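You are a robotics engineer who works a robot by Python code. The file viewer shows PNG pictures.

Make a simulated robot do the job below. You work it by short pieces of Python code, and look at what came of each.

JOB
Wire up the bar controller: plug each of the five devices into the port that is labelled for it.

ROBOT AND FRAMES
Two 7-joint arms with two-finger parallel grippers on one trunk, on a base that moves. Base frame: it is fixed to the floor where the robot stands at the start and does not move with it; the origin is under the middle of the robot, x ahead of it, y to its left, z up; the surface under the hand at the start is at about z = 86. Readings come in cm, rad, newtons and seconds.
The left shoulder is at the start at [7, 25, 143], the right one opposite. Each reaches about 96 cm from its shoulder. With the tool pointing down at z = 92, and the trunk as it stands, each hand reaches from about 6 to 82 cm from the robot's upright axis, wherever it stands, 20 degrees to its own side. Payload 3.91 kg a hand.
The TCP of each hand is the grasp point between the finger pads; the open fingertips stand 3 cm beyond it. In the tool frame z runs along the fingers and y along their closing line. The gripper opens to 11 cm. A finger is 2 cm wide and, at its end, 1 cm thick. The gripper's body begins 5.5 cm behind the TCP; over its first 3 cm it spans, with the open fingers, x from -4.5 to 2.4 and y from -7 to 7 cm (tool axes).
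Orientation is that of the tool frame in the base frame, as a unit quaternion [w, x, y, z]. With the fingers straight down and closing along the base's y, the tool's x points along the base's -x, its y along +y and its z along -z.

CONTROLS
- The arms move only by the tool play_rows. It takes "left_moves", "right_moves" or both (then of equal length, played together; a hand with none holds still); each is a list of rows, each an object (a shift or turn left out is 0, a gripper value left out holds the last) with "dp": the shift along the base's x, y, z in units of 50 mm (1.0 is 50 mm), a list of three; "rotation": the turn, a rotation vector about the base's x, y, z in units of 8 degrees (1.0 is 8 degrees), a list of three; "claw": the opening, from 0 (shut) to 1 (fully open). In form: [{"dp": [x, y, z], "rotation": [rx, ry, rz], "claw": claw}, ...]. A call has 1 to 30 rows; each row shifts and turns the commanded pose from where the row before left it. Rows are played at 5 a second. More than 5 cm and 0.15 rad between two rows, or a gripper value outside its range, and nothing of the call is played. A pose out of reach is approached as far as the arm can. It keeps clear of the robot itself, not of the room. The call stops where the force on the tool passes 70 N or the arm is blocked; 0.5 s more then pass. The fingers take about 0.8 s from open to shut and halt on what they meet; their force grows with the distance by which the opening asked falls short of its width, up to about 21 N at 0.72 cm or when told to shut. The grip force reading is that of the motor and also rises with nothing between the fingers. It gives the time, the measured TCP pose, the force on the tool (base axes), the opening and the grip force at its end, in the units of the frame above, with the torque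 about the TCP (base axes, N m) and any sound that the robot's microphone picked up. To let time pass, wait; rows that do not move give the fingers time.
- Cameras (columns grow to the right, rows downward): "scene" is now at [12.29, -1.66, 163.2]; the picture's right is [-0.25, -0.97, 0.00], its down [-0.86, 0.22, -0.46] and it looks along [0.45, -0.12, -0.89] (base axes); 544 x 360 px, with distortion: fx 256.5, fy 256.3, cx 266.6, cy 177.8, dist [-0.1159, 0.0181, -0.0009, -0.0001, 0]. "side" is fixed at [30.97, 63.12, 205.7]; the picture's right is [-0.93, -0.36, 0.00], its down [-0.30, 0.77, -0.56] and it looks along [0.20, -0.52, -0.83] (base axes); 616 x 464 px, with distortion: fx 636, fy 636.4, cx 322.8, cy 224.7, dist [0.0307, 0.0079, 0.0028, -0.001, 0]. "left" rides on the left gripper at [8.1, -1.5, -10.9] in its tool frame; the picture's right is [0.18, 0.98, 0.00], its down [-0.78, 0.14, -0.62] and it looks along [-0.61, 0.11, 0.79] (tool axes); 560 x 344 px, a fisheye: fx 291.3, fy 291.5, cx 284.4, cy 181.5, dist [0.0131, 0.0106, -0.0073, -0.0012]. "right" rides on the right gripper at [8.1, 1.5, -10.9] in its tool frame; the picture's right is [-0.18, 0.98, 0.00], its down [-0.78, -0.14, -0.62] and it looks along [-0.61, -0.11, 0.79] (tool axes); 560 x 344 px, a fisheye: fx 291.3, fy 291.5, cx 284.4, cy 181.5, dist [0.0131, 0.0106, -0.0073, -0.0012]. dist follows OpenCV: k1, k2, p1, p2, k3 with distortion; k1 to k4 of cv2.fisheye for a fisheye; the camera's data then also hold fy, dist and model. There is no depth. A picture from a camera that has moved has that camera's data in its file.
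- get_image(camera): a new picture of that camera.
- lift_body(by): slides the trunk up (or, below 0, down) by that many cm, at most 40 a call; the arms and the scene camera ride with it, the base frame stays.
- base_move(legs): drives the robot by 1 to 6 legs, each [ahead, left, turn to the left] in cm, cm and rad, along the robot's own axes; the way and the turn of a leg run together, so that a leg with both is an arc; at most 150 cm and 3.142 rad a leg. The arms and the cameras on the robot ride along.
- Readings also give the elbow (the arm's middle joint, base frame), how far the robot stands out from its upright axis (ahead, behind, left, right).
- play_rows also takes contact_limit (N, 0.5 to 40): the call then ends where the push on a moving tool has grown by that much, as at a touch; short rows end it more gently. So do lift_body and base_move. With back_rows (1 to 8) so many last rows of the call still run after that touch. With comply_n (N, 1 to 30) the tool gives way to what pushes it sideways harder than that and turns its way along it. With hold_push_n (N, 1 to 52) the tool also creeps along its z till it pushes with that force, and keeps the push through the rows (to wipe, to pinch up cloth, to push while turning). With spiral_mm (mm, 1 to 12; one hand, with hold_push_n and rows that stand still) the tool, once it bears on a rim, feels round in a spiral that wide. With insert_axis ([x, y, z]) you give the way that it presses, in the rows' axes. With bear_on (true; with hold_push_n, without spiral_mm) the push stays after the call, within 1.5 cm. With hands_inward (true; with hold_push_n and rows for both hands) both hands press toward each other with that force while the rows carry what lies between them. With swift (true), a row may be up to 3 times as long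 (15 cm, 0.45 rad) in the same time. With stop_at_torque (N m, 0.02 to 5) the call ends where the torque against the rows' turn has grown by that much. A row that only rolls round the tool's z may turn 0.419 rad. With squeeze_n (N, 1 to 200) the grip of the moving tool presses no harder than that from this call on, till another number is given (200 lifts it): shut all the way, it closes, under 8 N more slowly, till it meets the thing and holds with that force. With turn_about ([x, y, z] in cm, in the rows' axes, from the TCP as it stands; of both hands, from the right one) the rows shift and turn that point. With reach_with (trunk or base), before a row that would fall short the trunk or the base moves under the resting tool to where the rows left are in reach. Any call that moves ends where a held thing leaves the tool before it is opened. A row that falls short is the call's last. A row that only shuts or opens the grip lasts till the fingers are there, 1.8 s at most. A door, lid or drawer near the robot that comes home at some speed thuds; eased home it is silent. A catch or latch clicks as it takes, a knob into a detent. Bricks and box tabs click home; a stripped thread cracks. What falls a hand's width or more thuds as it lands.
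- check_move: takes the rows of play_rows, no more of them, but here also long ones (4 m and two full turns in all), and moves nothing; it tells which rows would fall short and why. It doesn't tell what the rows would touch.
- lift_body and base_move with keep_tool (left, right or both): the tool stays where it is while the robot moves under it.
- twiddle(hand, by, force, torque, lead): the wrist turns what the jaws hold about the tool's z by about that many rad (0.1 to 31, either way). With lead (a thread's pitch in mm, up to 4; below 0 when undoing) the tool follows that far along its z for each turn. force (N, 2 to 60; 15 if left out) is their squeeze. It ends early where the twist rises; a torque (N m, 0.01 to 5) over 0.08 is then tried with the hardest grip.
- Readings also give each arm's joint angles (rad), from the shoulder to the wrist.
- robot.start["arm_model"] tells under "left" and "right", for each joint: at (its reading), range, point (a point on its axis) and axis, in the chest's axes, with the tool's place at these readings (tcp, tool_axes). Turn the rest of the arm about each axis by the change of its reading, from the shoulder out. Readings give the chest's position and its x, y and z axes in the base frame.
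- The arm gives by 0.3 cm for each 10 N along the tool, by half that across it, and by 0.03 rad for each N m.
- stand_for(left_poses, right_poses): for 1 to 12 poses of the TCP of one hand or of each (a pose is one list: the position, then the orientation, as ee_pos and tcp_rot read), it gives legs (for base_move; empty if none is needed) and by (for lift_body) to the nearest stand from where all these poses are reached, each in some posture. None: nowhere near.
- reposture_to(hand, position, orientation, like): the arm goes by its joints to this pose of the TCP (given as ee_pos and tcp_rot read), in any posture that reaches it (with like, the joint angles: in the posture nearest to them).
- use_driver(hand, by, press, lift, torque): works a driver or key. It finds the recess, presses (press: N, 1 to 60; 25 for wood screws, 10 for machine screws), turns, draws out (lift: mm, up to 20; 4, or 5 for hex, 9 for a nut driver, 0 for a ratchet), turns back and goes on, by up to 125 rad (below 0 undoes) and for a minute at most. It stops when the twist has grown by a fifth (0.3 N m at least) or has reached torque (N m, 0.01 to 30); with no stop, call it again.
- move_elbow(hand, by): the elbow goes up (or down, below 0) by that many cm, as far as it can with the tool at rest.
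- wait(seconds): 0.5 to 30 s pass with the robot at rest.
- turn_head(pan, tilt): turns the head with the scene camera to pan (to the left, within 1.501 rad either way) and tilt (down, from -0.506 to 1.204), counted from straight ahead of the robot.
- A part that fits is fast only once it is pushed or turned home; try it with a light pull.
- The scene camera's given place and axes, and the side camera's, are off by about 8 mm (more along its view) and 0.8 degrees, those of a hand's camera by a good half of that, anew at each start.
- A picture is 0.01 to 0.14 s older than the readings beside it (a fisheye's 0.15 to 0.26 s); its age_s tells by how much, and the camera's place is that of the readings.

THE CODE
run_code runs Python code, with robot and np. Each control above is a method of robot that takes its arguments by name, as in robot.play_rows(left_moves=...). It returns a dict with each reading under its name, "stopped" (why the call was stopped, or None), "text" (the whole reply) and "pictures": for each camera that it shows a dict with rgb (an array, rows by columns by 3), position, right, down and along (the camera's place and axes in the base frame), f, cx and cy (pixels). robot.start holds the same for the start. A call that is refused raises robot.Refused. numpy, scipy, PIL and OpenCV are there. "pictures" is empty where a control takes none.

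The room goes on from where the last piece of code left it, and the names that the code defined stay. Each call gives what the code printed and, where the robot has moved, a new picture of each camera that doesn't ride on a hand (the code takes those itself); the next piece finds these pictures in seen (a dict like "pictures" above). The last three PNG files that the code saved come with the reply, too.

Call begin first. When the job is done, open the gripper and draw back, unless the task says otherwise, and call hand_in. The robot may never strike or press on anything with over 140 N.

Request:
begin()

```text
The code runs in /workdir/runs/start0.
t: 0.0
left_ee_pos: [64.93, 22.63, 121.96]
left_tcp_rot: [-0.001, -0.001, 1.0, 0.0]
left_ft_force: [0.9, -0.1, -0.1]
left_moment: [0.01, 0.0, 0.0]
left_gripper_width: 11.0
left_grip_force: 0.1
left_joint angles: [1.358, 0.684, -1.304, 1.564, 1.403, -1.698, 0.846]
left_elbow: [38.71, 48.64, 136.62]
right_ee_pos: [51.36, -29.6, 100.04]
right_tcp_rot: [0.0, 0.0, 1.0, 0.001]
right_ft_force: [0.9, 0.0, -0.1]
right_moment: [-0.01, 0.01, -0.04]
right_gripper_width: 11.0
right_grip_force: 0.1
right_joint angles: [0.206, 0.25, -0.093, 1.829, 0.288, -2.0, 0.164]
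right_elbow: [16.82, -34.99, 105.34]
trunk travel left (down, up): [-86.5, 7.5]
robot x, y, heading: [-0.19, -0.13, 0.0]
stands out: [70.4, 29.0, 57.0, 41.2]
chest position: [0.49, 0.0, 143.0]
chest axes: [[1.0, 0.0, -0.0037], [0.0, 1.0, -0.0002], [0.0037, 0.0002, 1.0]]
head pan, tilt: [-0.25, 1.086]
at 0 s; pictures: scene, side
```

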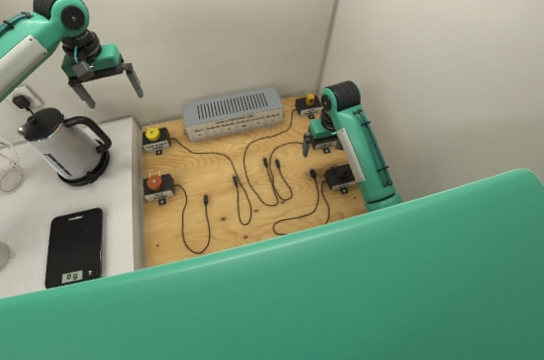

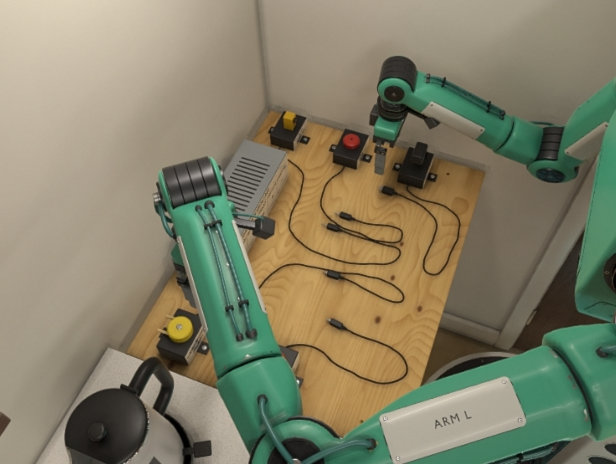

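```python
import numpy as np, cv2, json
from PIL import Image
print(robot.start.keys())
print({k:v for k,v in robot.start.items() if k not in('pictures','text')})
for c in ['left','right']:
    r=robot.get_image(camera=c)
    print(r.keys())
    p=r['pictures'][c]
    print({k:v for k,v in p.items() if k!='rgb'})
    Image.fromarray(p['rgb']).resize((1120,688),Image.LANCZOS).save(f'{c}.png')
p=robot.start['pictures']['scene']
print({k:v for k,v in p.items() if k!='rgb'})
Image.fromarray(p['rgb'][60:280,110:400]).resize((1160,880),Image.LANCZOS).save('scene.png')
```

```text
dict_keys(['stopped', 'text', 't', 'left_ee_pos', 'left_tcp_rot', 'left_ft_force', 'left_moment', 'left_gripper_width', 'left_grip_force', 'left_joint angles', 'left_elbow', 'right_ee_pos', 'right_tcp_rot', 'right_ft_force', 'right_moment', 'right_gripper_width', 'right_grip_force', 'right_joint angles', 'right_elbow', 'trunk travel left (down, up)', 'robot x, y, heading', 'stands out', 'chest position', 'chest axes', 'head pan, tilt', 'pictures', 'arm_model'])
{'stopped': None, 't': 0.0, 'left_ee_pos': [64.93, 22.63, 121.96], 'left_tcp_rot': [-0.001, -0.001, 1.0, 0.0], 'left_ft_force': [0.9, -0.1, -0.1], 'left_moment': [0.01, 0.0, 0.0], 'left_gripper_width': 11.0, 'left_grip_force': 0.1, 'left_joint angles': [1.358, 0.684, -1.304, 1.564, 1.403, -1.698, 0.846], 'left_elbow': [38.71, 48.64, 136.62], 'right_ee_pos': [51.36, -29.6, 100.04], 'right_tcp_rot': [0.0, 0.0, 1.0, 0.001], 'right_ft_force': [0.9, 0.0, -0.1], 'right_moment': [-0.01, 0.01, -0.04], 'right_gripper_width': 11.0, 'right_grip_force': 0.1, 'right_joint angles': [0.206, 0.25, -0.093, 1.829, 0.288, -2.0, 0.164], 'right_elbow': [16.82, -34.99, 105.34], 'trunk travel left (down, up)': [-86.5, 7.5], 'robot x, y, heading': [-0.19, -0.13, 0.0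], 'stands out': [70.4, 29.0, 57.0, 41.2], 'chest position': [0.49, 0.0, 143.0], 'chest axes': [[1.0, 0.0, -0.0037], [0.0, 1.0, -0.0002], [0.0037, 0.0002, 1.0]], 'head pan, tilt': [-0.25, 1.086], 'arm_model': {'left': {'at': [1.35856, 0.68504, -1.30411, 1.56347, 1.40255, -1.69751, 0.84666], 'range': [[-1.15192, 2.96706], [-0.40143, 2.56563], [-2.56563, 2.56563], [0.03491, 2.51327], [-2.86234, 2.86234], [-2.00713, 2.00713], [-3.00197, 3.00197]], 'point': [[6.47, 17.4, 0.06], [6.47, 24.96, 0.06], [15.56, 32.56, -1.86], [38.08, 48.78, -6.08], [47.37, 41.27, -4.86], [63.9, 22.59, -1.59], [63.94, 22.59, -7.09]], 'axis': [[0.0, -1.0, -0.0002], [0.2071, -0.0002, 0.9783], [-0.7576, -0.6327, 0.1602], [-0.0366, -0.2039, -0.9783], [-0.6572, 0.7424, -0.1301], [-0.7483, -0.6633, -0.0049], [-0.0062, -0.0004, 1.0]], 'slides': [False, False, False, False, False, False, False], 'tcp': [64.02, 22.6, -20.59], 'tool_axes': [[-1.0, -0.0011, -0.0062], [-0.0011, 1.0, 0.0004], [0.0062, 0.0004, -1.0]]}, 'right': {'at': [0.2056, 0.24888, -0.0918, 1.82945, 0.28833, -1.99927, 0.16458], 'range': [[-1.15192, 2.96706], [-0.40143, 2.56563], [-2.56563, 2.56563], [0.03491, 2.51327], [-2.86234, 2.86234], [-2.00713, 2.00713], [-3.00197, 3.00197]], 'point': [[6.47, -17.48, 0.05], [6.47, -25.04, 0.05], [8.89, -27.99, -11.33], [16.49, -34.7, -37.5], [27.97, -33.37, -34.25], [50.48, -29.63, -23.65], [50.51, -29.63, -29.15]], 'axis': [[0.0, -1.0, -0.0002], [-0.9782, 0.0001, -0.2078], [0.2014, -0.2461, -0.9481], [0.0387, -0.9652, 0.2588], [0.8946, 0.1488, 0.4213], [0.1637, -0.9865, 0.0009], [0.0064, 0.0002, -1.0]], 'slides': [False, False, False, False, False, False, False], 'tcp': [50.6, -29.62, -42.65], 'tool_axes': [[-1.0, 0.0001, -0.0064], [0.0001, 1.0, 0.0002], [0.0064, 0.0002, -1.0]]}}}
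dict_keys(['stopped', 'text', 'taken', 'pictures'])
{'position': array([ 56.81,  21.29, 132.74]), 'right': array([-1.810e-01,  9.835e-01,  2.000e-04]), 'down': array([0.776 , 0.1427, 0.6145]), 'along': array([ 0.6043,  0.1113, -0.7889]), 'f': 291.3, 'cx': 284.4, 'cy': 181.5, 'fy': 291.5, 'dist': array([ 0.0131,  0.0106, -0.0073, -0.0012]), 'model': 'fisheye', 'age_s': 0.236}
dict_keys(['stopped', 'text', 'taken', 'pictures'])
{'position': array([ 43.39, -28.04, 110.83]), 'right': array([1.784e-01, 9.840e-01, 6.000e-04]), 'down': array([ 0.776 , -0.141 ,  0.6148]), 'along': array([ 0.6051, -0.1092, -0.7887]), 'f': 291.3, 'cx': 284.4, 'cy': 181.5, 'fy': 291.5, 'dist': array([ 0.0131,  0.0106, -0.0073, -0.0012]), 'model': 'fisheye', 'age_s': 0.211}
{'position': array([ 12.29,  -1.66, 163.2 ]), 'right': array([-0.2466, -0.9691,  0.0011]), 'down': array([-0.8589,  0.218 , -0.4635]), 'along': array([ 0.4489, -0.1153, -0.8861]), 'f': 256.5, 'cx': 266.6, 'cy': 177.8, 'fy': 256.3, 'dist': array([-1.159e-01,  1.810e-02, -9.000e-04, -1.000e-04,  0.000e+00]), 'model': 'radial', 'age_s': 0.048}
at 0 s; pictures: left.png, right.png, scene.png
```

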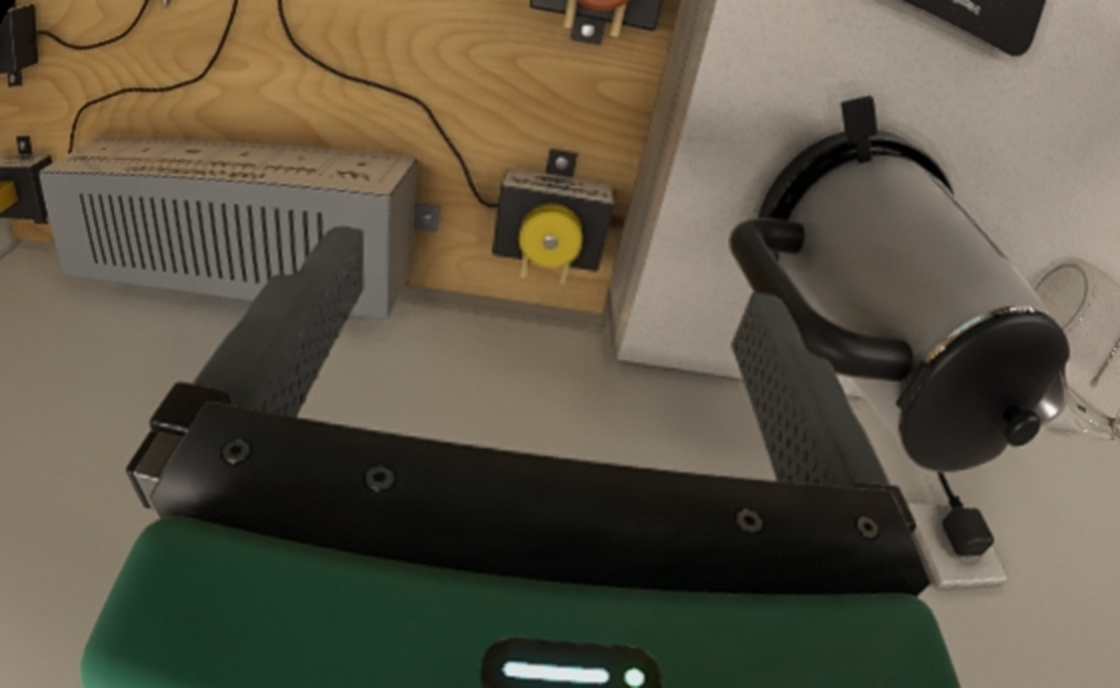

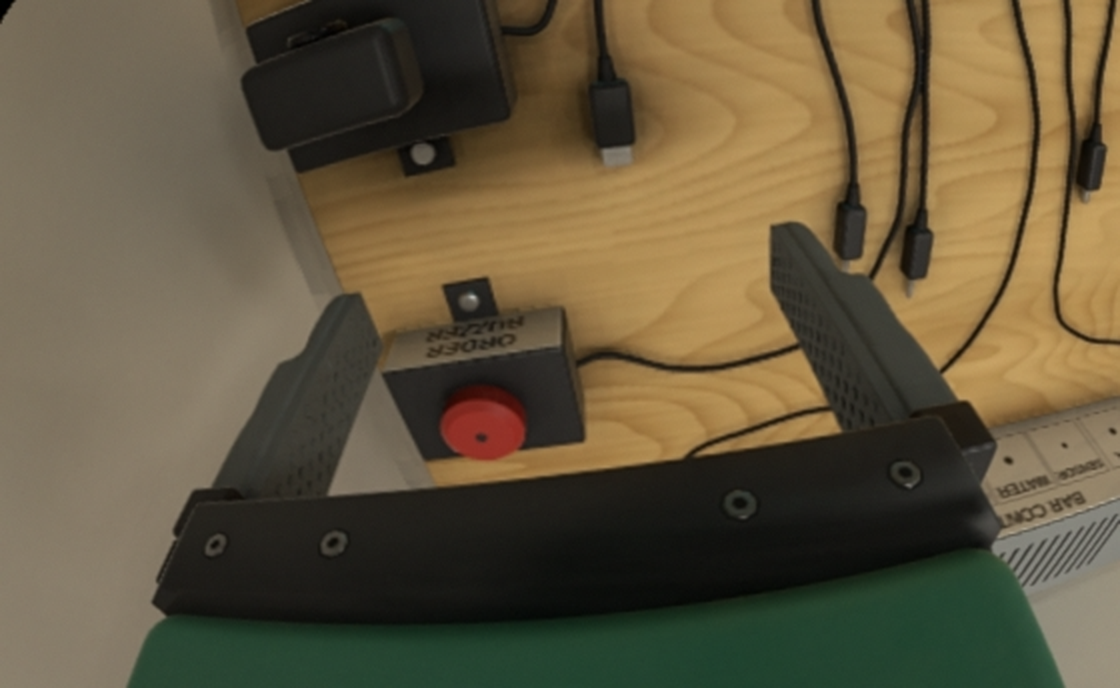

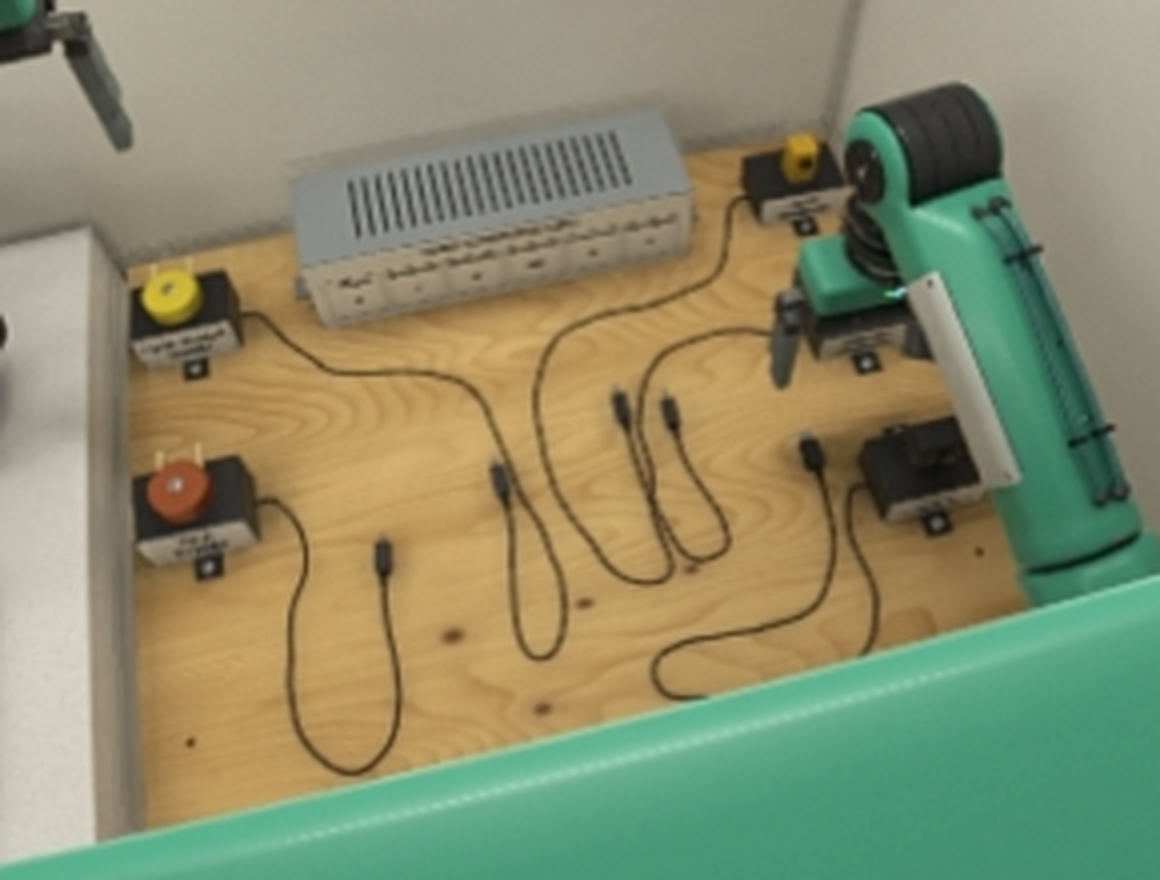

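```python
from scipy.spatial.transform import Rotation as Rot
from PIL import ImageDraw
def proj(p,X):
    X=np.asarray(X,float); sh=X.shape[:-1]; X=X.reshape(-1,3)-p['position']
    x=X@p['right'];y=X@p['down'];z=X@p['along']
    d=p.get('dist'); fy=p.get('fy',p['f'])
    if p.get('model')=='fisheye':
        r=np.hypot(x,y)+1e-12; th=np.arctan2(r,z)
        td=th*(1+d[0]*th**2+d[1]*th**4+d[2]*th**6+d[3]*th**8)
        u=p['f']*td*x/r+p['cx']; v=fy*td*y/r+p['cy']
        bad=th>1.35
    else:
        a=x/z;b=y/z;r2=a*a+b*b
        k=1+d[0]*r2+d[1]*r2**2+d[4]*r2**3
        u=p['f']*(a*k+2*d[2]*a*b+d[3]*(r2+2*a*a))+p['cx']
        v=fy*(b*k+d[2]*(r2+2*b*b)+2*d[3]*a*b)+p['cy']
        bad=(z<=0)|(r2>3)
    u=np.where(bad,-1000,u)
    return np.stack([u,v],-1).reshape(sh+(2,))
def ray(p,u,v):
    K=np.array([[p['f'],0,p['cx']],[0,p.get('fy',p['f']),p['cy']],[0,0,1]])
    pt=np.array([[[u,v]]],float)
    if p.get('model')=='fisheye':
        n=cv2.fisheye.undistortPoints(pt,K,np.array(p['dist'],float))[0,0]
    else:
        n=cv2.undistortPointsIter(pt,K,np.array(p['dist'],float),None,None,(cv2.TERM_CRITERIA_COUNT,50,0))[0,0]
    d=n[0]*p['right']+n[1]*p['down']+p['along']
    return d/np.linalg.norm(d)
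def hit(p,u,v,val,ax=2):
    d=ray(p,u,v); return p['position']+d*(val-p['position'][ax])/d[ax]
def tri(obs):
    A=np.zeros((3,3));b=np.zeros(3)
    for p,u,v in obs:
        d=ray(p,u,v);M=np.eye(3)-np.outer(d,d);A+=M;b+=M@p['position']
    X=np.linalg.solve(A,b)
    return X,[np.round(proj(p,X)-[u,v],1) for p,u,v in obs]
def warp(p,O,U,V,w,h):
    i,j=np.meshgrid(np.arange(w),np.arange(h))
    X=np.array(O)+i[...,None]*np.array(U)+j[...,None]*np.array(V)
    uv=proj(p,X).astype(np.float32)
    return cv2.remap(p['rgb'],uv[...,0],uv[...,1],cv2.INTER_CUBIC)
def top(p,x0,x1,y0,y1,z,s=12,grid=5,name=None,gain=1.0):
    im=warp(p,[x1,y1,z],[0,-1/s,0],[-1/s,0,0],int((y1-y0)*s),int((x1-x0)*s))
    im=Image.fromarray((255*np.clip(im/255.,0,1)**(1/gain)).astype(np.uint8));D=ImageDraw.Draw(im,'RGBA')
    if grid:
        for x in np.arange(np.ceil(x0/grid)*grid,x1,grid):
            D.line([(0,(x1-x)*s),(im.width,(x1-x)*s)],fill=(0,0,255,60));D.text((2,(x1-x)*s),f'{x:g}',fill=(0,0,255))
        for y in np.arange(np.ceil(y0/grid)*grid,y1,grid):
            D.line([((y1-y)*s,0),((y1-y)*s,im.height)],fill=(0,0,255,60));D.text(((y1-y)*s+2,2),f'{y:g}',fill=(0,0,255))
    if name: im.save(name)
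    return im
S0=robot.start['pictures']
R0=robot.get_image(camera='right')['pictures']['right']; L0=robot.get_image(camera='left')['pictures']['left']
top(S0['scene'],20,90,-50,30,86,name='a.png')
top(S0['side'],20,90,-50,30,86,name='b.png')
top(R0,20,90,-50,30,86,name='c.png')
```

```text
at 0 s; pictures: a.png, b.png, c.png
```

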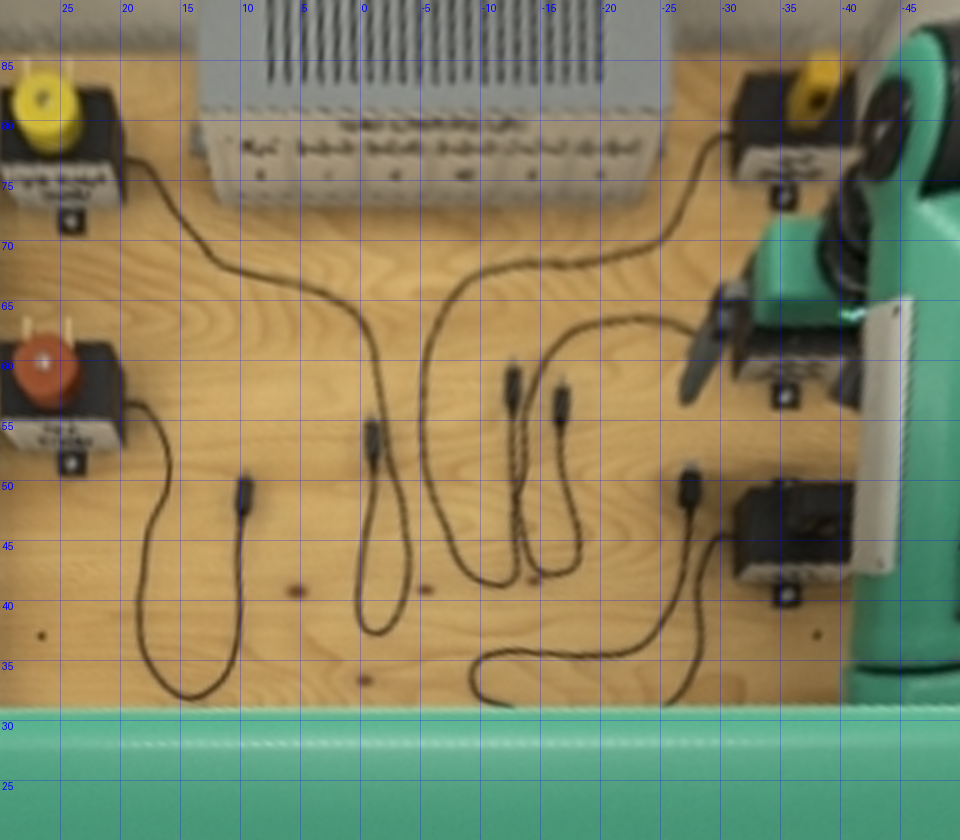

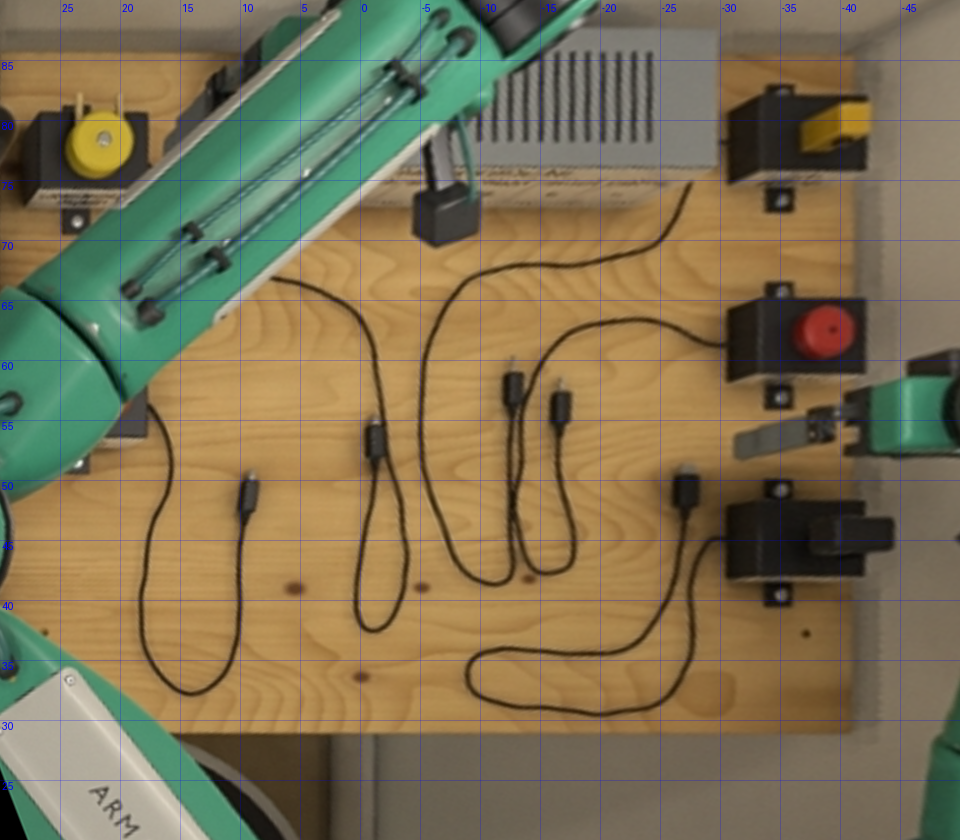

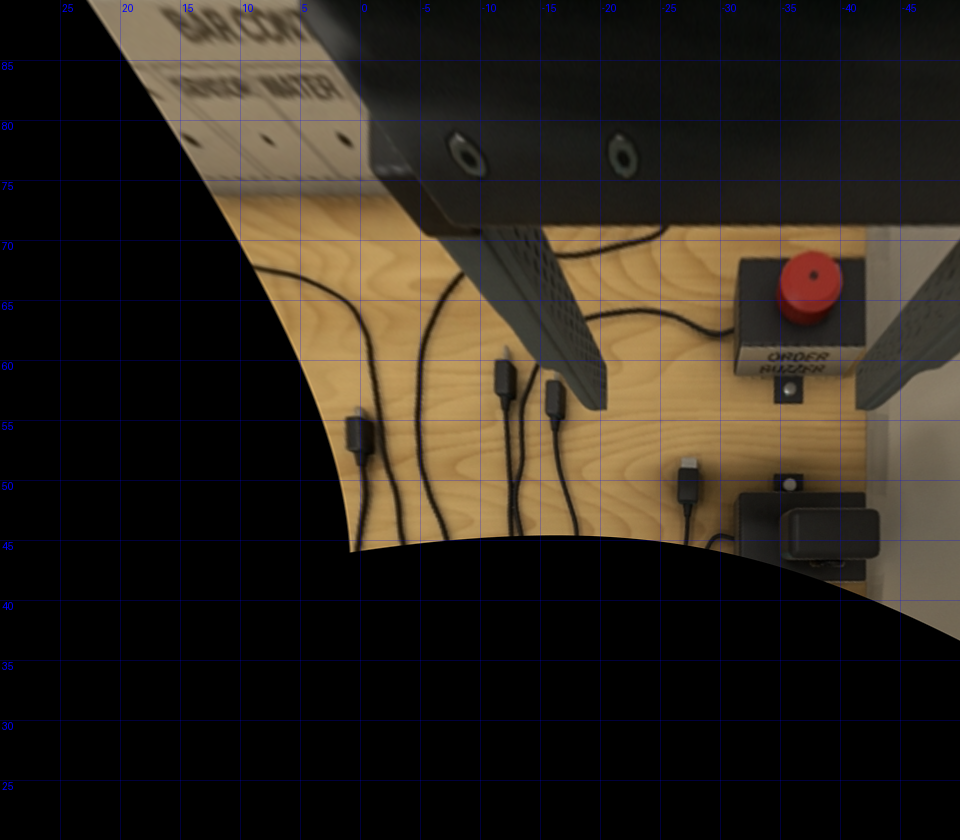

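```python
RD=np.diag([-1.,1,-1])
def ori(pitch=0,yaw=0,roll=0):
    return Rot.from_euler('z',yaw,degrees=True)*Rot.from_euler('x',roll,degrees=True)*Rot.from_euler('y',-pitch,degrees=True)*Rot.from_matrix(RD)
def q2r(q): return Rot.from_quat([q[1],q[2],q[3],q[0]])
def r2q(r): q=r.as_quat(); return [float(q[3]),float(q[0]),float(q[1]),float(q[2])]
ST={'last':robot.start}
def pose(h):
    r=ST['last']; return np.array(r[h+'_ee_pos'],float),q2r(r[h+'_tcp_rot'])
def rows_to(h,pos,R=None,step=3.0,astep=6.0,claw=None,n=None,start=None):
    p0,R0_=start or pose(h)
    dp=np.array(pos,float)-p0
    rv=np.zeros(3) if R is None else (R*R0_.inv()).as_rotvec(degrees=True)
    n=n or max(1,int(np.ceil(max(np.linalg.norm(dp)/step,np.linalg.norm(rv)/astep))))
    row={'dp':(dp/5/n).tolist(),'rotation':(rv/8/n).tolist()}
    if claw is not None: row['claw']=claw
    return [dict(row) for _ in range(n)]
def show(h,r=None):
    r=r or ST['last']; p,R=np.array(r[h+'_ee_pos']),q2r(r[h+'_tcp_rot'])
    e=(R*Rot.from_matrix(RD).inv()).as_euler('yxz',degrees=True)
    print(h,'pos',p,'pitch,roll,yaw',np.round([-e[0],e[1],e[2]],1),'F',r[h+'_ft_force'],'M',r[h+'_moment'],'w',r[h+'_gripper_width'],'gf',r[h+'_grip_force'],'elb',r[h+'_elbow'],'stop',r['stopped'])
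def play(h,rows,quiet=False,**kw):
    for i in range(0,len(rows),30):
        r=robot.play_rows(**{h+'_moves':rows[i:i+30]},**kw); ST['last']=r
        if r['stopped']: break
    if not quiet or r['stopped']: show(h,r)
    return r
def go(h,pos,R=None,step=3.0,astep=6.0,claw=None,n=None,quiet=False,**kw):
    return play(h,rows_to(h,pos,R,step,astep,claw,n),quiet=quiet,**kw)
def pic(c):
    return robot.get_image(camera=c)['pictures'][c]
def wait(s=0.5):
    r=robot.wait(seconds=s); ST['last']=r; return r
def save(p,name,sc=2,crop=None,flip=True,gain=1.0):
    a=p['rgb']
    if crop: a=a[crop[1]:crop[3],crop[0]:crop[2]]
    a=(255*(a/255.)**(1/gain)).astype(np.uint8)
    im=Image.fromarray(a).resize((a.shape[1]*sc,a.shape[0]*sc),Image.LANCZOS)
    if flip: im=im.rotate(180)
    im.save(name); return im
rows=rows_to('right',[55,-10,102],ori(15))
print(robot.check_move(right_moves=rows)['text'])
r=play('right',rows)
print(r['text'])
wait()
P1=pic('right'); save(P1,'a.png')
```

```text
every row is in reach
right pos [ 54.99  -9.79 101.98] pitch,roll,yaw [14.7 -0.3 -0.3] F [-0.2, -0.1, 0.0] M [-0.02, 0.0, 0.02] w 11.0 gf 0.0 elb [19.27, -23.68, 104.61] stop None
t: 2.5
left_ee_pos: [64.95, 22.68, 121.93]
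left_tcp_rot: [-0.001, -0.001, 1.0, -0.001]
left_ft_force: [-1.0, -0.5, -0.6]
left_moment: [-0.01, 0.01, -0.01]
left_gripper_width: 11.0
left_grip_force: 0.1
left_joint angles: [1.358, 0.684, -1.304, 1.562, 1.403, -1.698, 0.846]
left_elbow: [38.71, 48.64, 136.62]
right_ee_pos: [54.99, -9.79, 101.98]
right_tcp_rot: [0.128, 0.002, 0.992, -0.003]
right_ft_force: [-0.2, -0.1, 0.0]
right_moment: [-0.02, 0.0, 0.02]
right_gripper_width: 11.0
right_grip_force: 0.0
right_joint angles: [0.265, -0.005, -0.403, 1.817, -0.007, -1.827, 0.403]
right_elbow: [19.27, -23.68, 104.61]
right joints allow a turn about the tool's z of: [0.524, -4.712]
trunk travel left (down, up): [-86.5, 7.5]
robot x, y, heading: [-0.19, -0.13, 0.0]
stands out: [70.5, 29.0, 57.1, 31.3]
chest position: [0.49, 0.26, 143.03]
chest axes: [[1.0, 0.0, -0.0038], [0.0, 1.0, -0.001], [0.0038, 0.001, 1.0]]
head pan, tilt: [-0.25, 1.086]
at 3 s; pictures: scene, side, a.png
```

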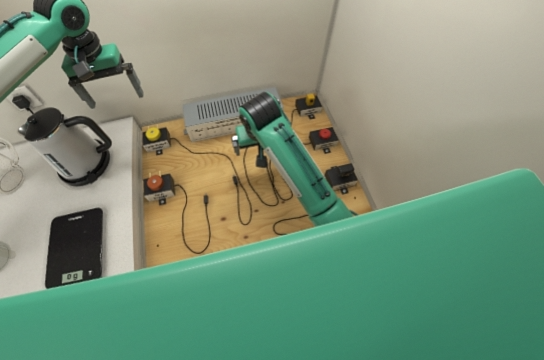

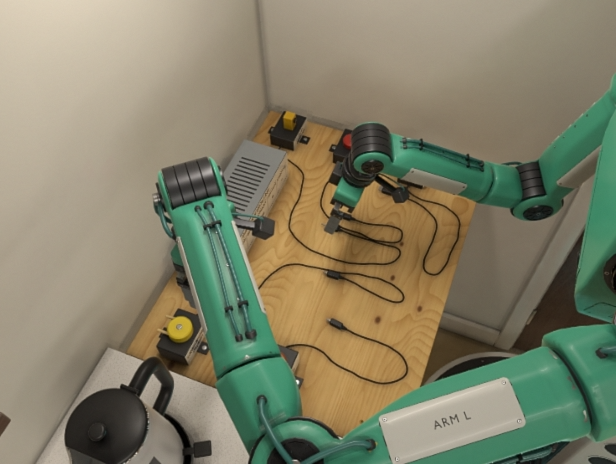

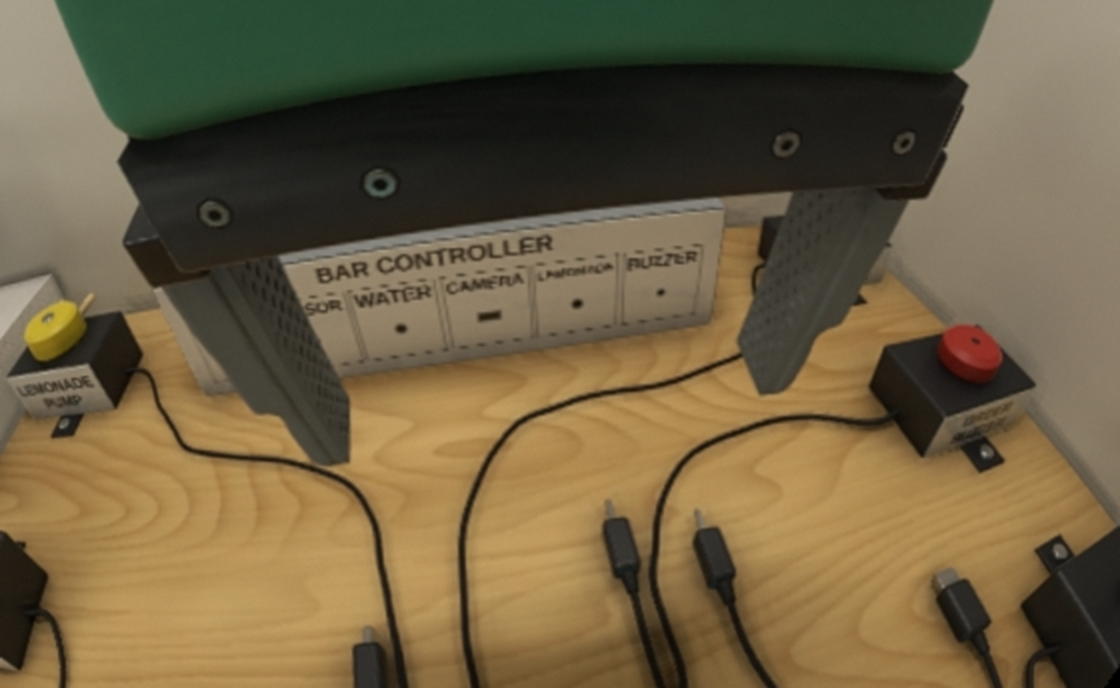

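```python
go('right',[58,3,102],ori(15)); wait()
P2=pic('right'); save(P2,'a.png')
go('right',[48,6,103],ori(15,35)); wait()
P3=pic('right'); save(P3,'b.png')
go('right',[46,-3,103],ori(0,0)); wait()
P4=pic('right'); save(P4,'c.png')
```

```text
right pos [ 57.95   2.81 101.91] pitch,roll,yaw [15.2 -0.1  0.1] F [0.5, 0.4, 0.2] M [-0.03, 0.02, -0.01] w 11.0 gf 0.0 elb [24.26, -17.79, 107.65] stop None
right pos [ 47.78   6.12 103.1 ] pitch,roll,yaw [15.  -0.2 35.3] F [0.4, -0.6, 0.4] M [0.02, -0.02, 0.01] w 11.0 gf 0.0 elb [20.59, -21.18, 105.44] stop None
right pos [ 46.05  -3.09 102.91] pitch,roll,yaw [ 0.1  0.  -0.5] F [0.6, 0.5, -0.4] M [-0.03, -0.02, 0.01] w 11.0 gf 0.0 elb [24.7, -29.79, 107.73] stop None
at 9 s; pictures: scene, side, a.png, b.png, c.png
```

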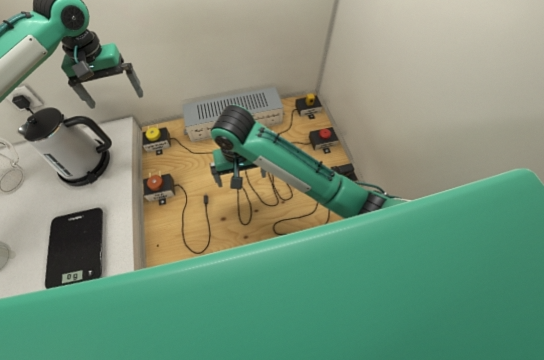

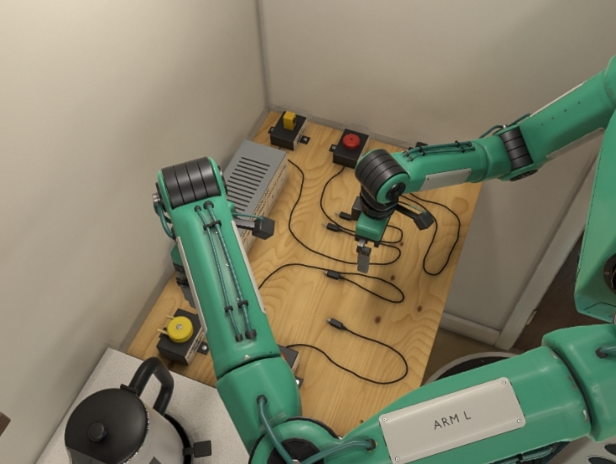

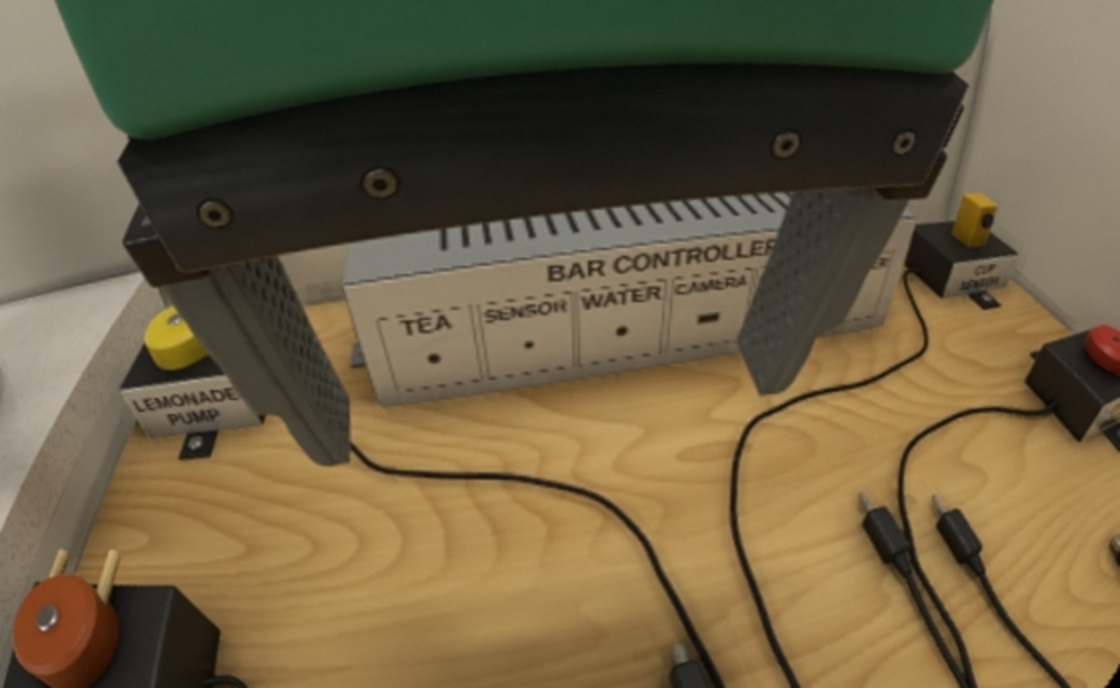

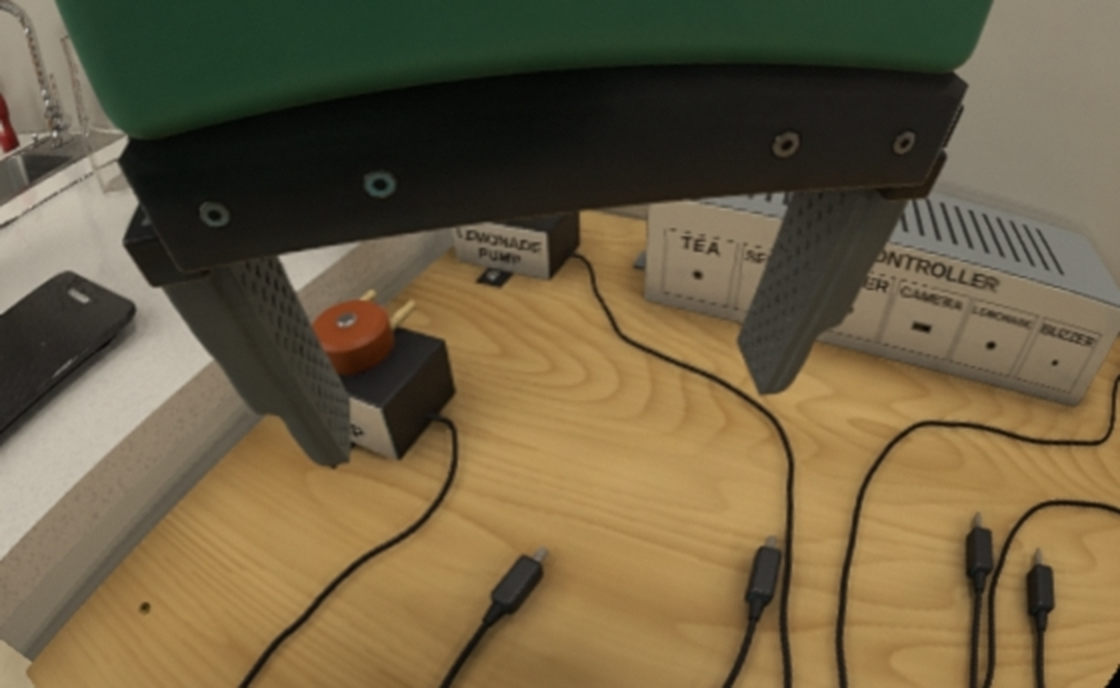

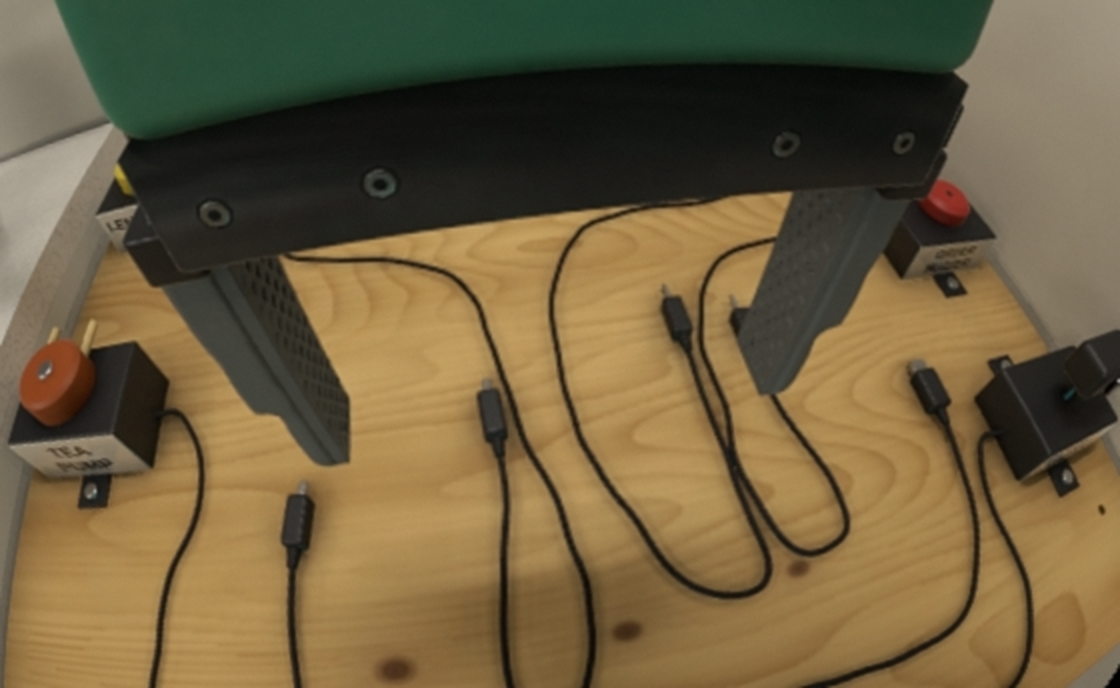

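```python
V=[]
def snap(h='right',cam=None):
    r=wait(0.6); p=pic(cam or h); p['tcp']=np.array(r[(cam or h)+'_ee_pos']); p['R']=q2r(r[(cam or h)+'_tcp_rot']); return p
V.append(snap())
for pos,o in [([44,-20,104],ori(5,-25)),([50,-14,97],ori(0,0)),([58,-14,96],ori(5,0)),([64,-15,95],ori(20,0)),([64,-6,95],ori(20,0)),([64,5,95],ori(20,0)),([56,4,97],ori(5,-25)),([52,4,96],ori(0,10)),([56,-6,100],ori(5,45))]:
    rows=rows_to('right',pos,o); c=robot.check_move(right_moves=rows)['text']
    if 'every row' not in c: print(pos,c); continue
    play('right',rows); V.append(snap())
save(V[1],'a.png',gain=1.3);save(V[3],'b.png',gain=1.3);save(V[4],'c.png',gain=1.3)
```

```text
right pos [ 45.37  -7.42 103.19] pitch,roll,yaw [ 1.6  0.2 -6.9] F [-0.3, 0.1, 0.9] M [0.02, 0.02, -0.01] w 11.0 gf 0.0 elb [25.39, -36.59, 109.38] stop stopped in row 4 (right hand): the arm was blocked (forearm on something outside); the commanded pose is now the measured one
right pos [ 45.23  -7.18 103.14] pitch,roll,yaw [ 1.3  0.8 -6.5] F [0.4, 0.8, 0.0] M [-0.02, -0.01, -0.03] w 11.0 gf 0.0 elb [24.27, -35.6, 108.27] stop stopped in row 2 (right hand): the arm was blocked (forearm on something outside); the commanded pose is now the measured one
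right pos [ 46.36  -7.49 102.43] pitch,roll,yaw [ 1.8  0.4 -6. ] F [0.2, -0.1, -1.1] M [0.03, -0.03, 0.01] w 11.0 gf 0.0 elb [25.44, -36.52, 109.37] stop stopped in row 2 (right hand): the arm was blocked (forearm on something outside); the commanded pose is now the measured one
right pos [ 50.08  -8.49 100.8 ] pitch,roll,yaw [ 5.3  1.7 -3.8] F [-0.2, -0.7, 0.5] M [0.05, -0.02, 0.0] w 11.0 gf 0.1 elb [25.08, -36.18, 109.41] stop stopped in row 4 (right hand): the arm was blocked (forearm on something outside); the commanded pose is now the measured one
right pos [64.11 -6.1  94.8 ] pitch,roll,yaw [19.7 -0.1  0.3] F [0.3, 0.8, -0.3] M [-0.02, 0.0, 0.04] w 11.0 gf 0.1 elb [30.35, -31.78, 111.63] stop None
right pos [64.24  5.2  95.33] pitch,roll,yaw [20.2  0.2  0. ] F [-0.1, -0.6, -0.5] M [0.01, -0.01, -0.02] w 11.0 gf 0.0 elb [32.65, -22.78, 112.48] stop None
right pos [55.75  3.98 97.01] pitch,roll,yaw [  4.8  -0.1 -25.4] F [-0.8, 0.5, -0.5] M [0.01, 0.02, -0.04] w 11.0 gf 0.0 elb [28.98, -22.05, 110.0] stop None
right pos [51.88  3.98 95.63] pitch,roll,yaw [ 0.   0.1 10.1] F [0.7, -0.3, 0.6] M [0.01, 0.0, 0.0] w 11.0 gf 0.0 elb [29.45, -25.49, 109.86] stop None
right pos [56.18 -5.93 99.92] pitch,roll,yaw [ 5.  0. 45.] F [0.9, 1.3, 0.4] M [0.03, -0.03, 0.0] w 11.0 gf 0.1 elb [31.6, -35.89, 113.39] stop None
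at 28 s; hardest press of base, trunk or arm so far: 74 N; pictures: scene, side, a.png, b.png, c.png
```

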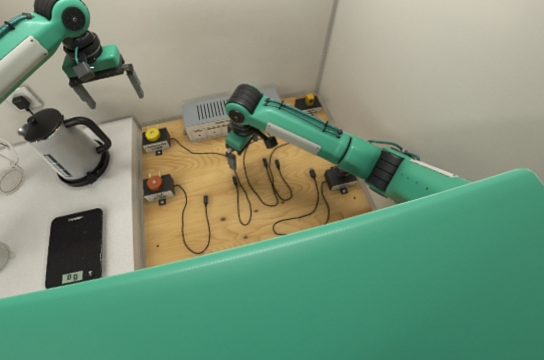

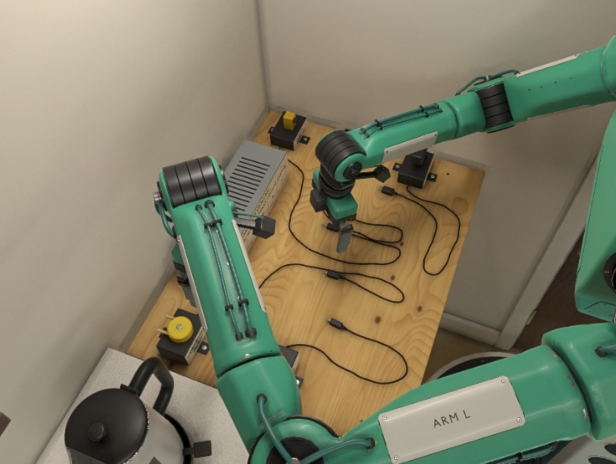

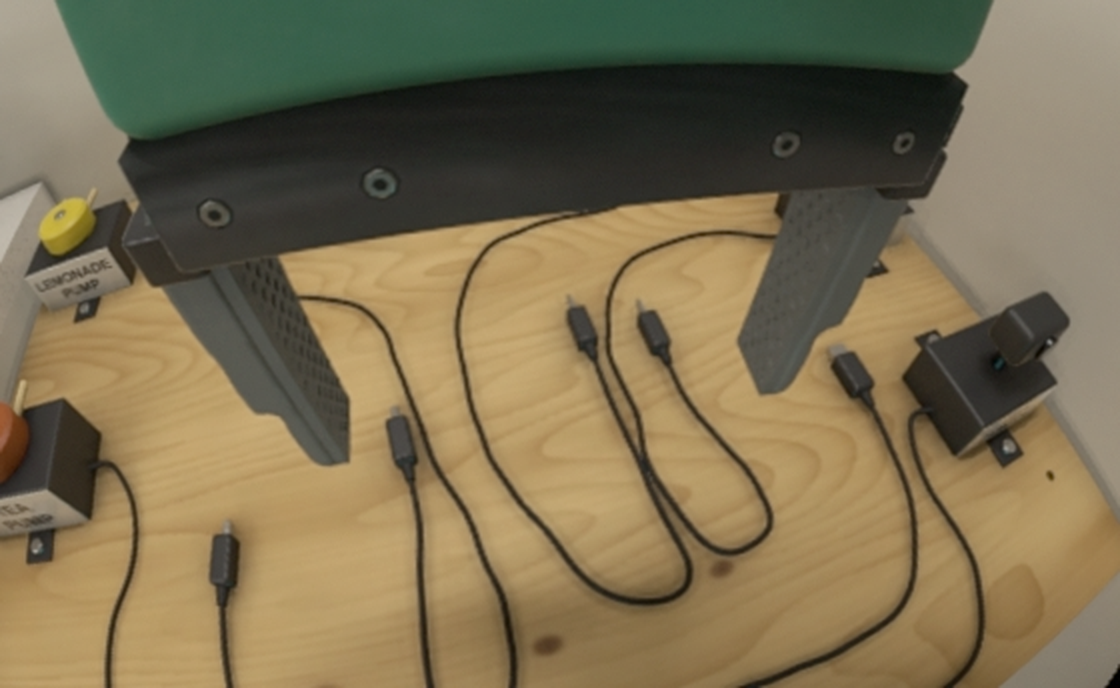

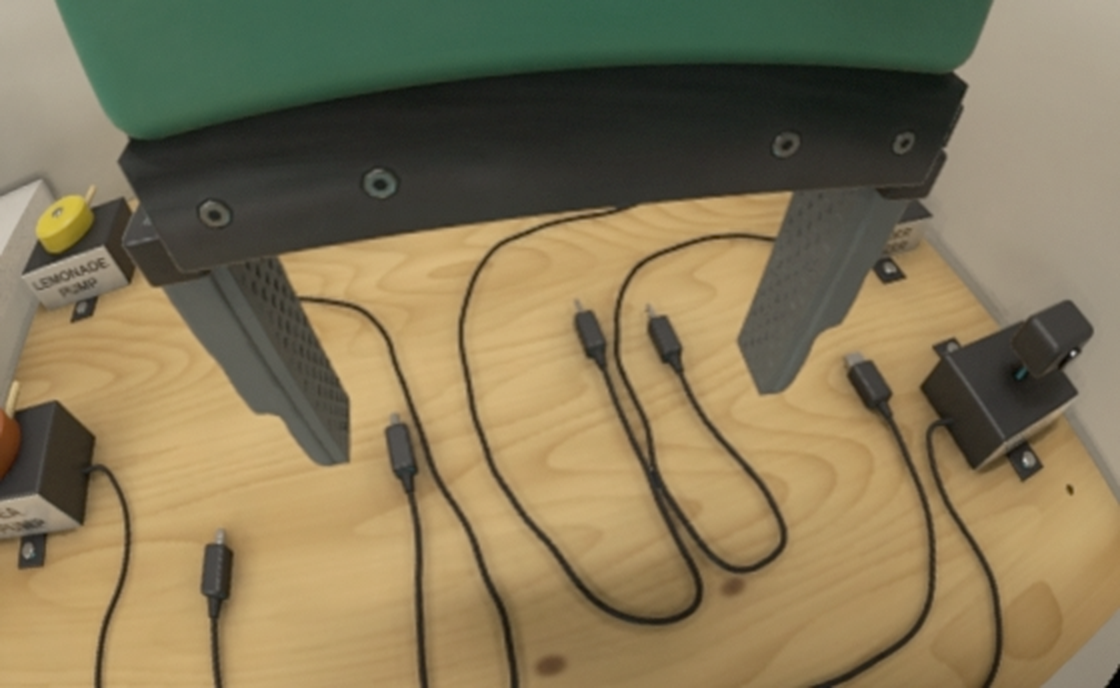

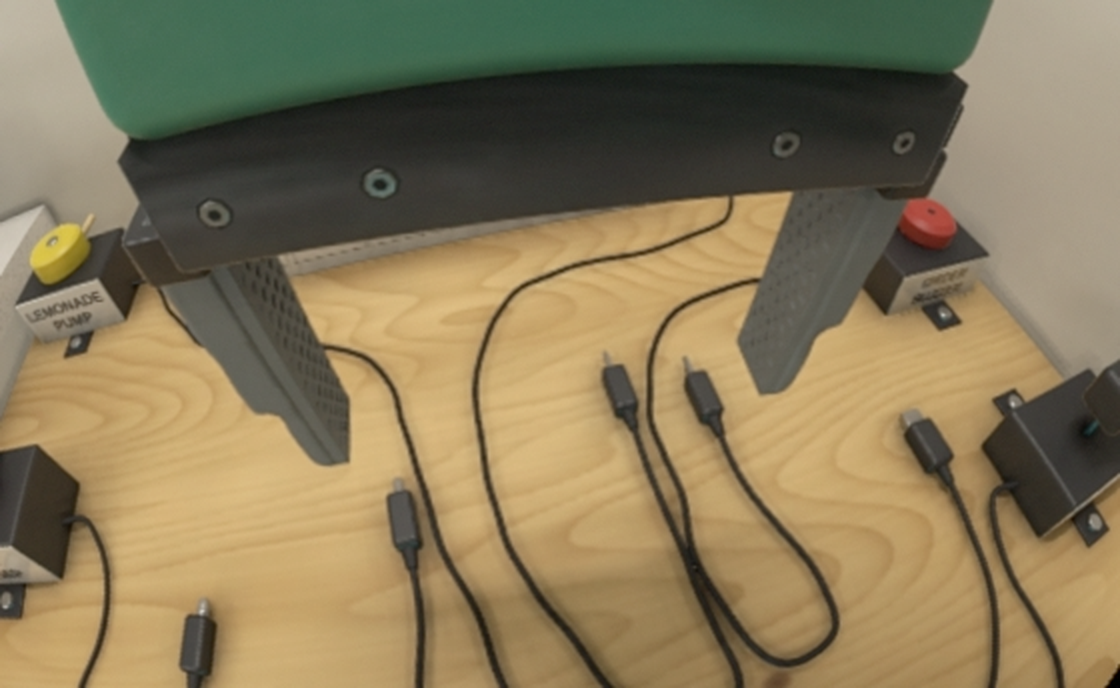

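```python
class Halt(Exception): pass
ELIM=-32.0
def sgo(h,pos,R=None,step=2.0,astep=4.0,claw=None,chunk=3,**kw):
    rows=rows_to(h,pos,R,step,astep,claw)
    i=0
    while i<len(rows):
        e0=ST['last']['right_elbow'][1]
        k=chunk if e0<-24 else 2*chunk
        r=play(h,rows[i:i+k],quiet=True,**kw); i+=k
        if r['stopped']: raise Halt(r['stopped'])
        e1=r['right_elbow'][1]
        if h=='right' and e1<ELIM and e1<e0-0.1: show(h); raise Halt('elbow near wall')
    show(h); return r
sgo('right',[57,0,101],ori(18,15))
r=robot.lift_body(by=5); ST['last']=r; print(r['text'])
for i,(pan,tilt) in enumerate([(1.0,1.0),(1.5,1.15),(-1.3,0.9)]):
    r=robot.turn_head(pan=pan,tilt=tilt); ST['last']=r
    save(pic('scene'),'abc'[i]+'.png',flip=False)
r=robot.turn_head(pan=-0.1,tilt=1.0); ST['last']=r
```

```text
right pos [ 5.6870e+01 -6.0000e-02  1.0119e+02] pitch,roll,yaw [18.   0.  15.1] F [-0.6, 0.5, 0.4] M [0.0, -0.02, 0.01] w 11.0 gf 0.0 elb [29.76, -31.15, 110.9] stop None
t: 32.3
left_ee_pos: [65.09, 22.59, 126.74]
left_tcp_rot: [-0.003, 0.001, 1.0, 0.0]
left_ft_force: [1.2, 1.3, -0.3]
left_moment: [0.04, -0.01, 0.0]
left_gripper_width: 11.0
left_grip_force: 0.1
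left_joint angles: [1.358, 0.682, -1.304, 1.562, 1.403, -1.698, 0.846]
left_elbow: [38.63, 48.7, 141.83]
right_ee_pos: [56.88, 0.04, 106.11]
right_tcp_rot: [0.154, -0.13, 0.979, 0.021]
right_ft_force: [-0.5, -1.0, 0.5]
right_moment: [-0.01, 0.03, -0.01]
right_gripper_width: 11.0
right_grip_force: 0.0
right_joint angles: [0.583, 0.188, -0.922, 1.662, 0.387, -1.613, 0.677]
right_elbow: [29.8, -30.86, 115.76]
trunk travel left (down, up): [-91.6, 2.4]
robot x, y, heading: [-0.22, -0.11, -0.002]
stands out: [70.6, 29.0, 57.0, 38.4]
chest position: [0.52, 0.12, 147.91]
chest axes: [[1.0, -0.0019, -0.0044], [0.0018, 1.0, -0.0009], [0.0044, 0.0009, 1.0]]
head pan, tilt: [-0.25, 1.086]
hardest press of base, trunk or arm so far: 74 N
stops so far: 5
at 40 s; hardest press of base, trunk or arm so far: 74 N; pictures: scene, side, a.png, b.png, c.png
```

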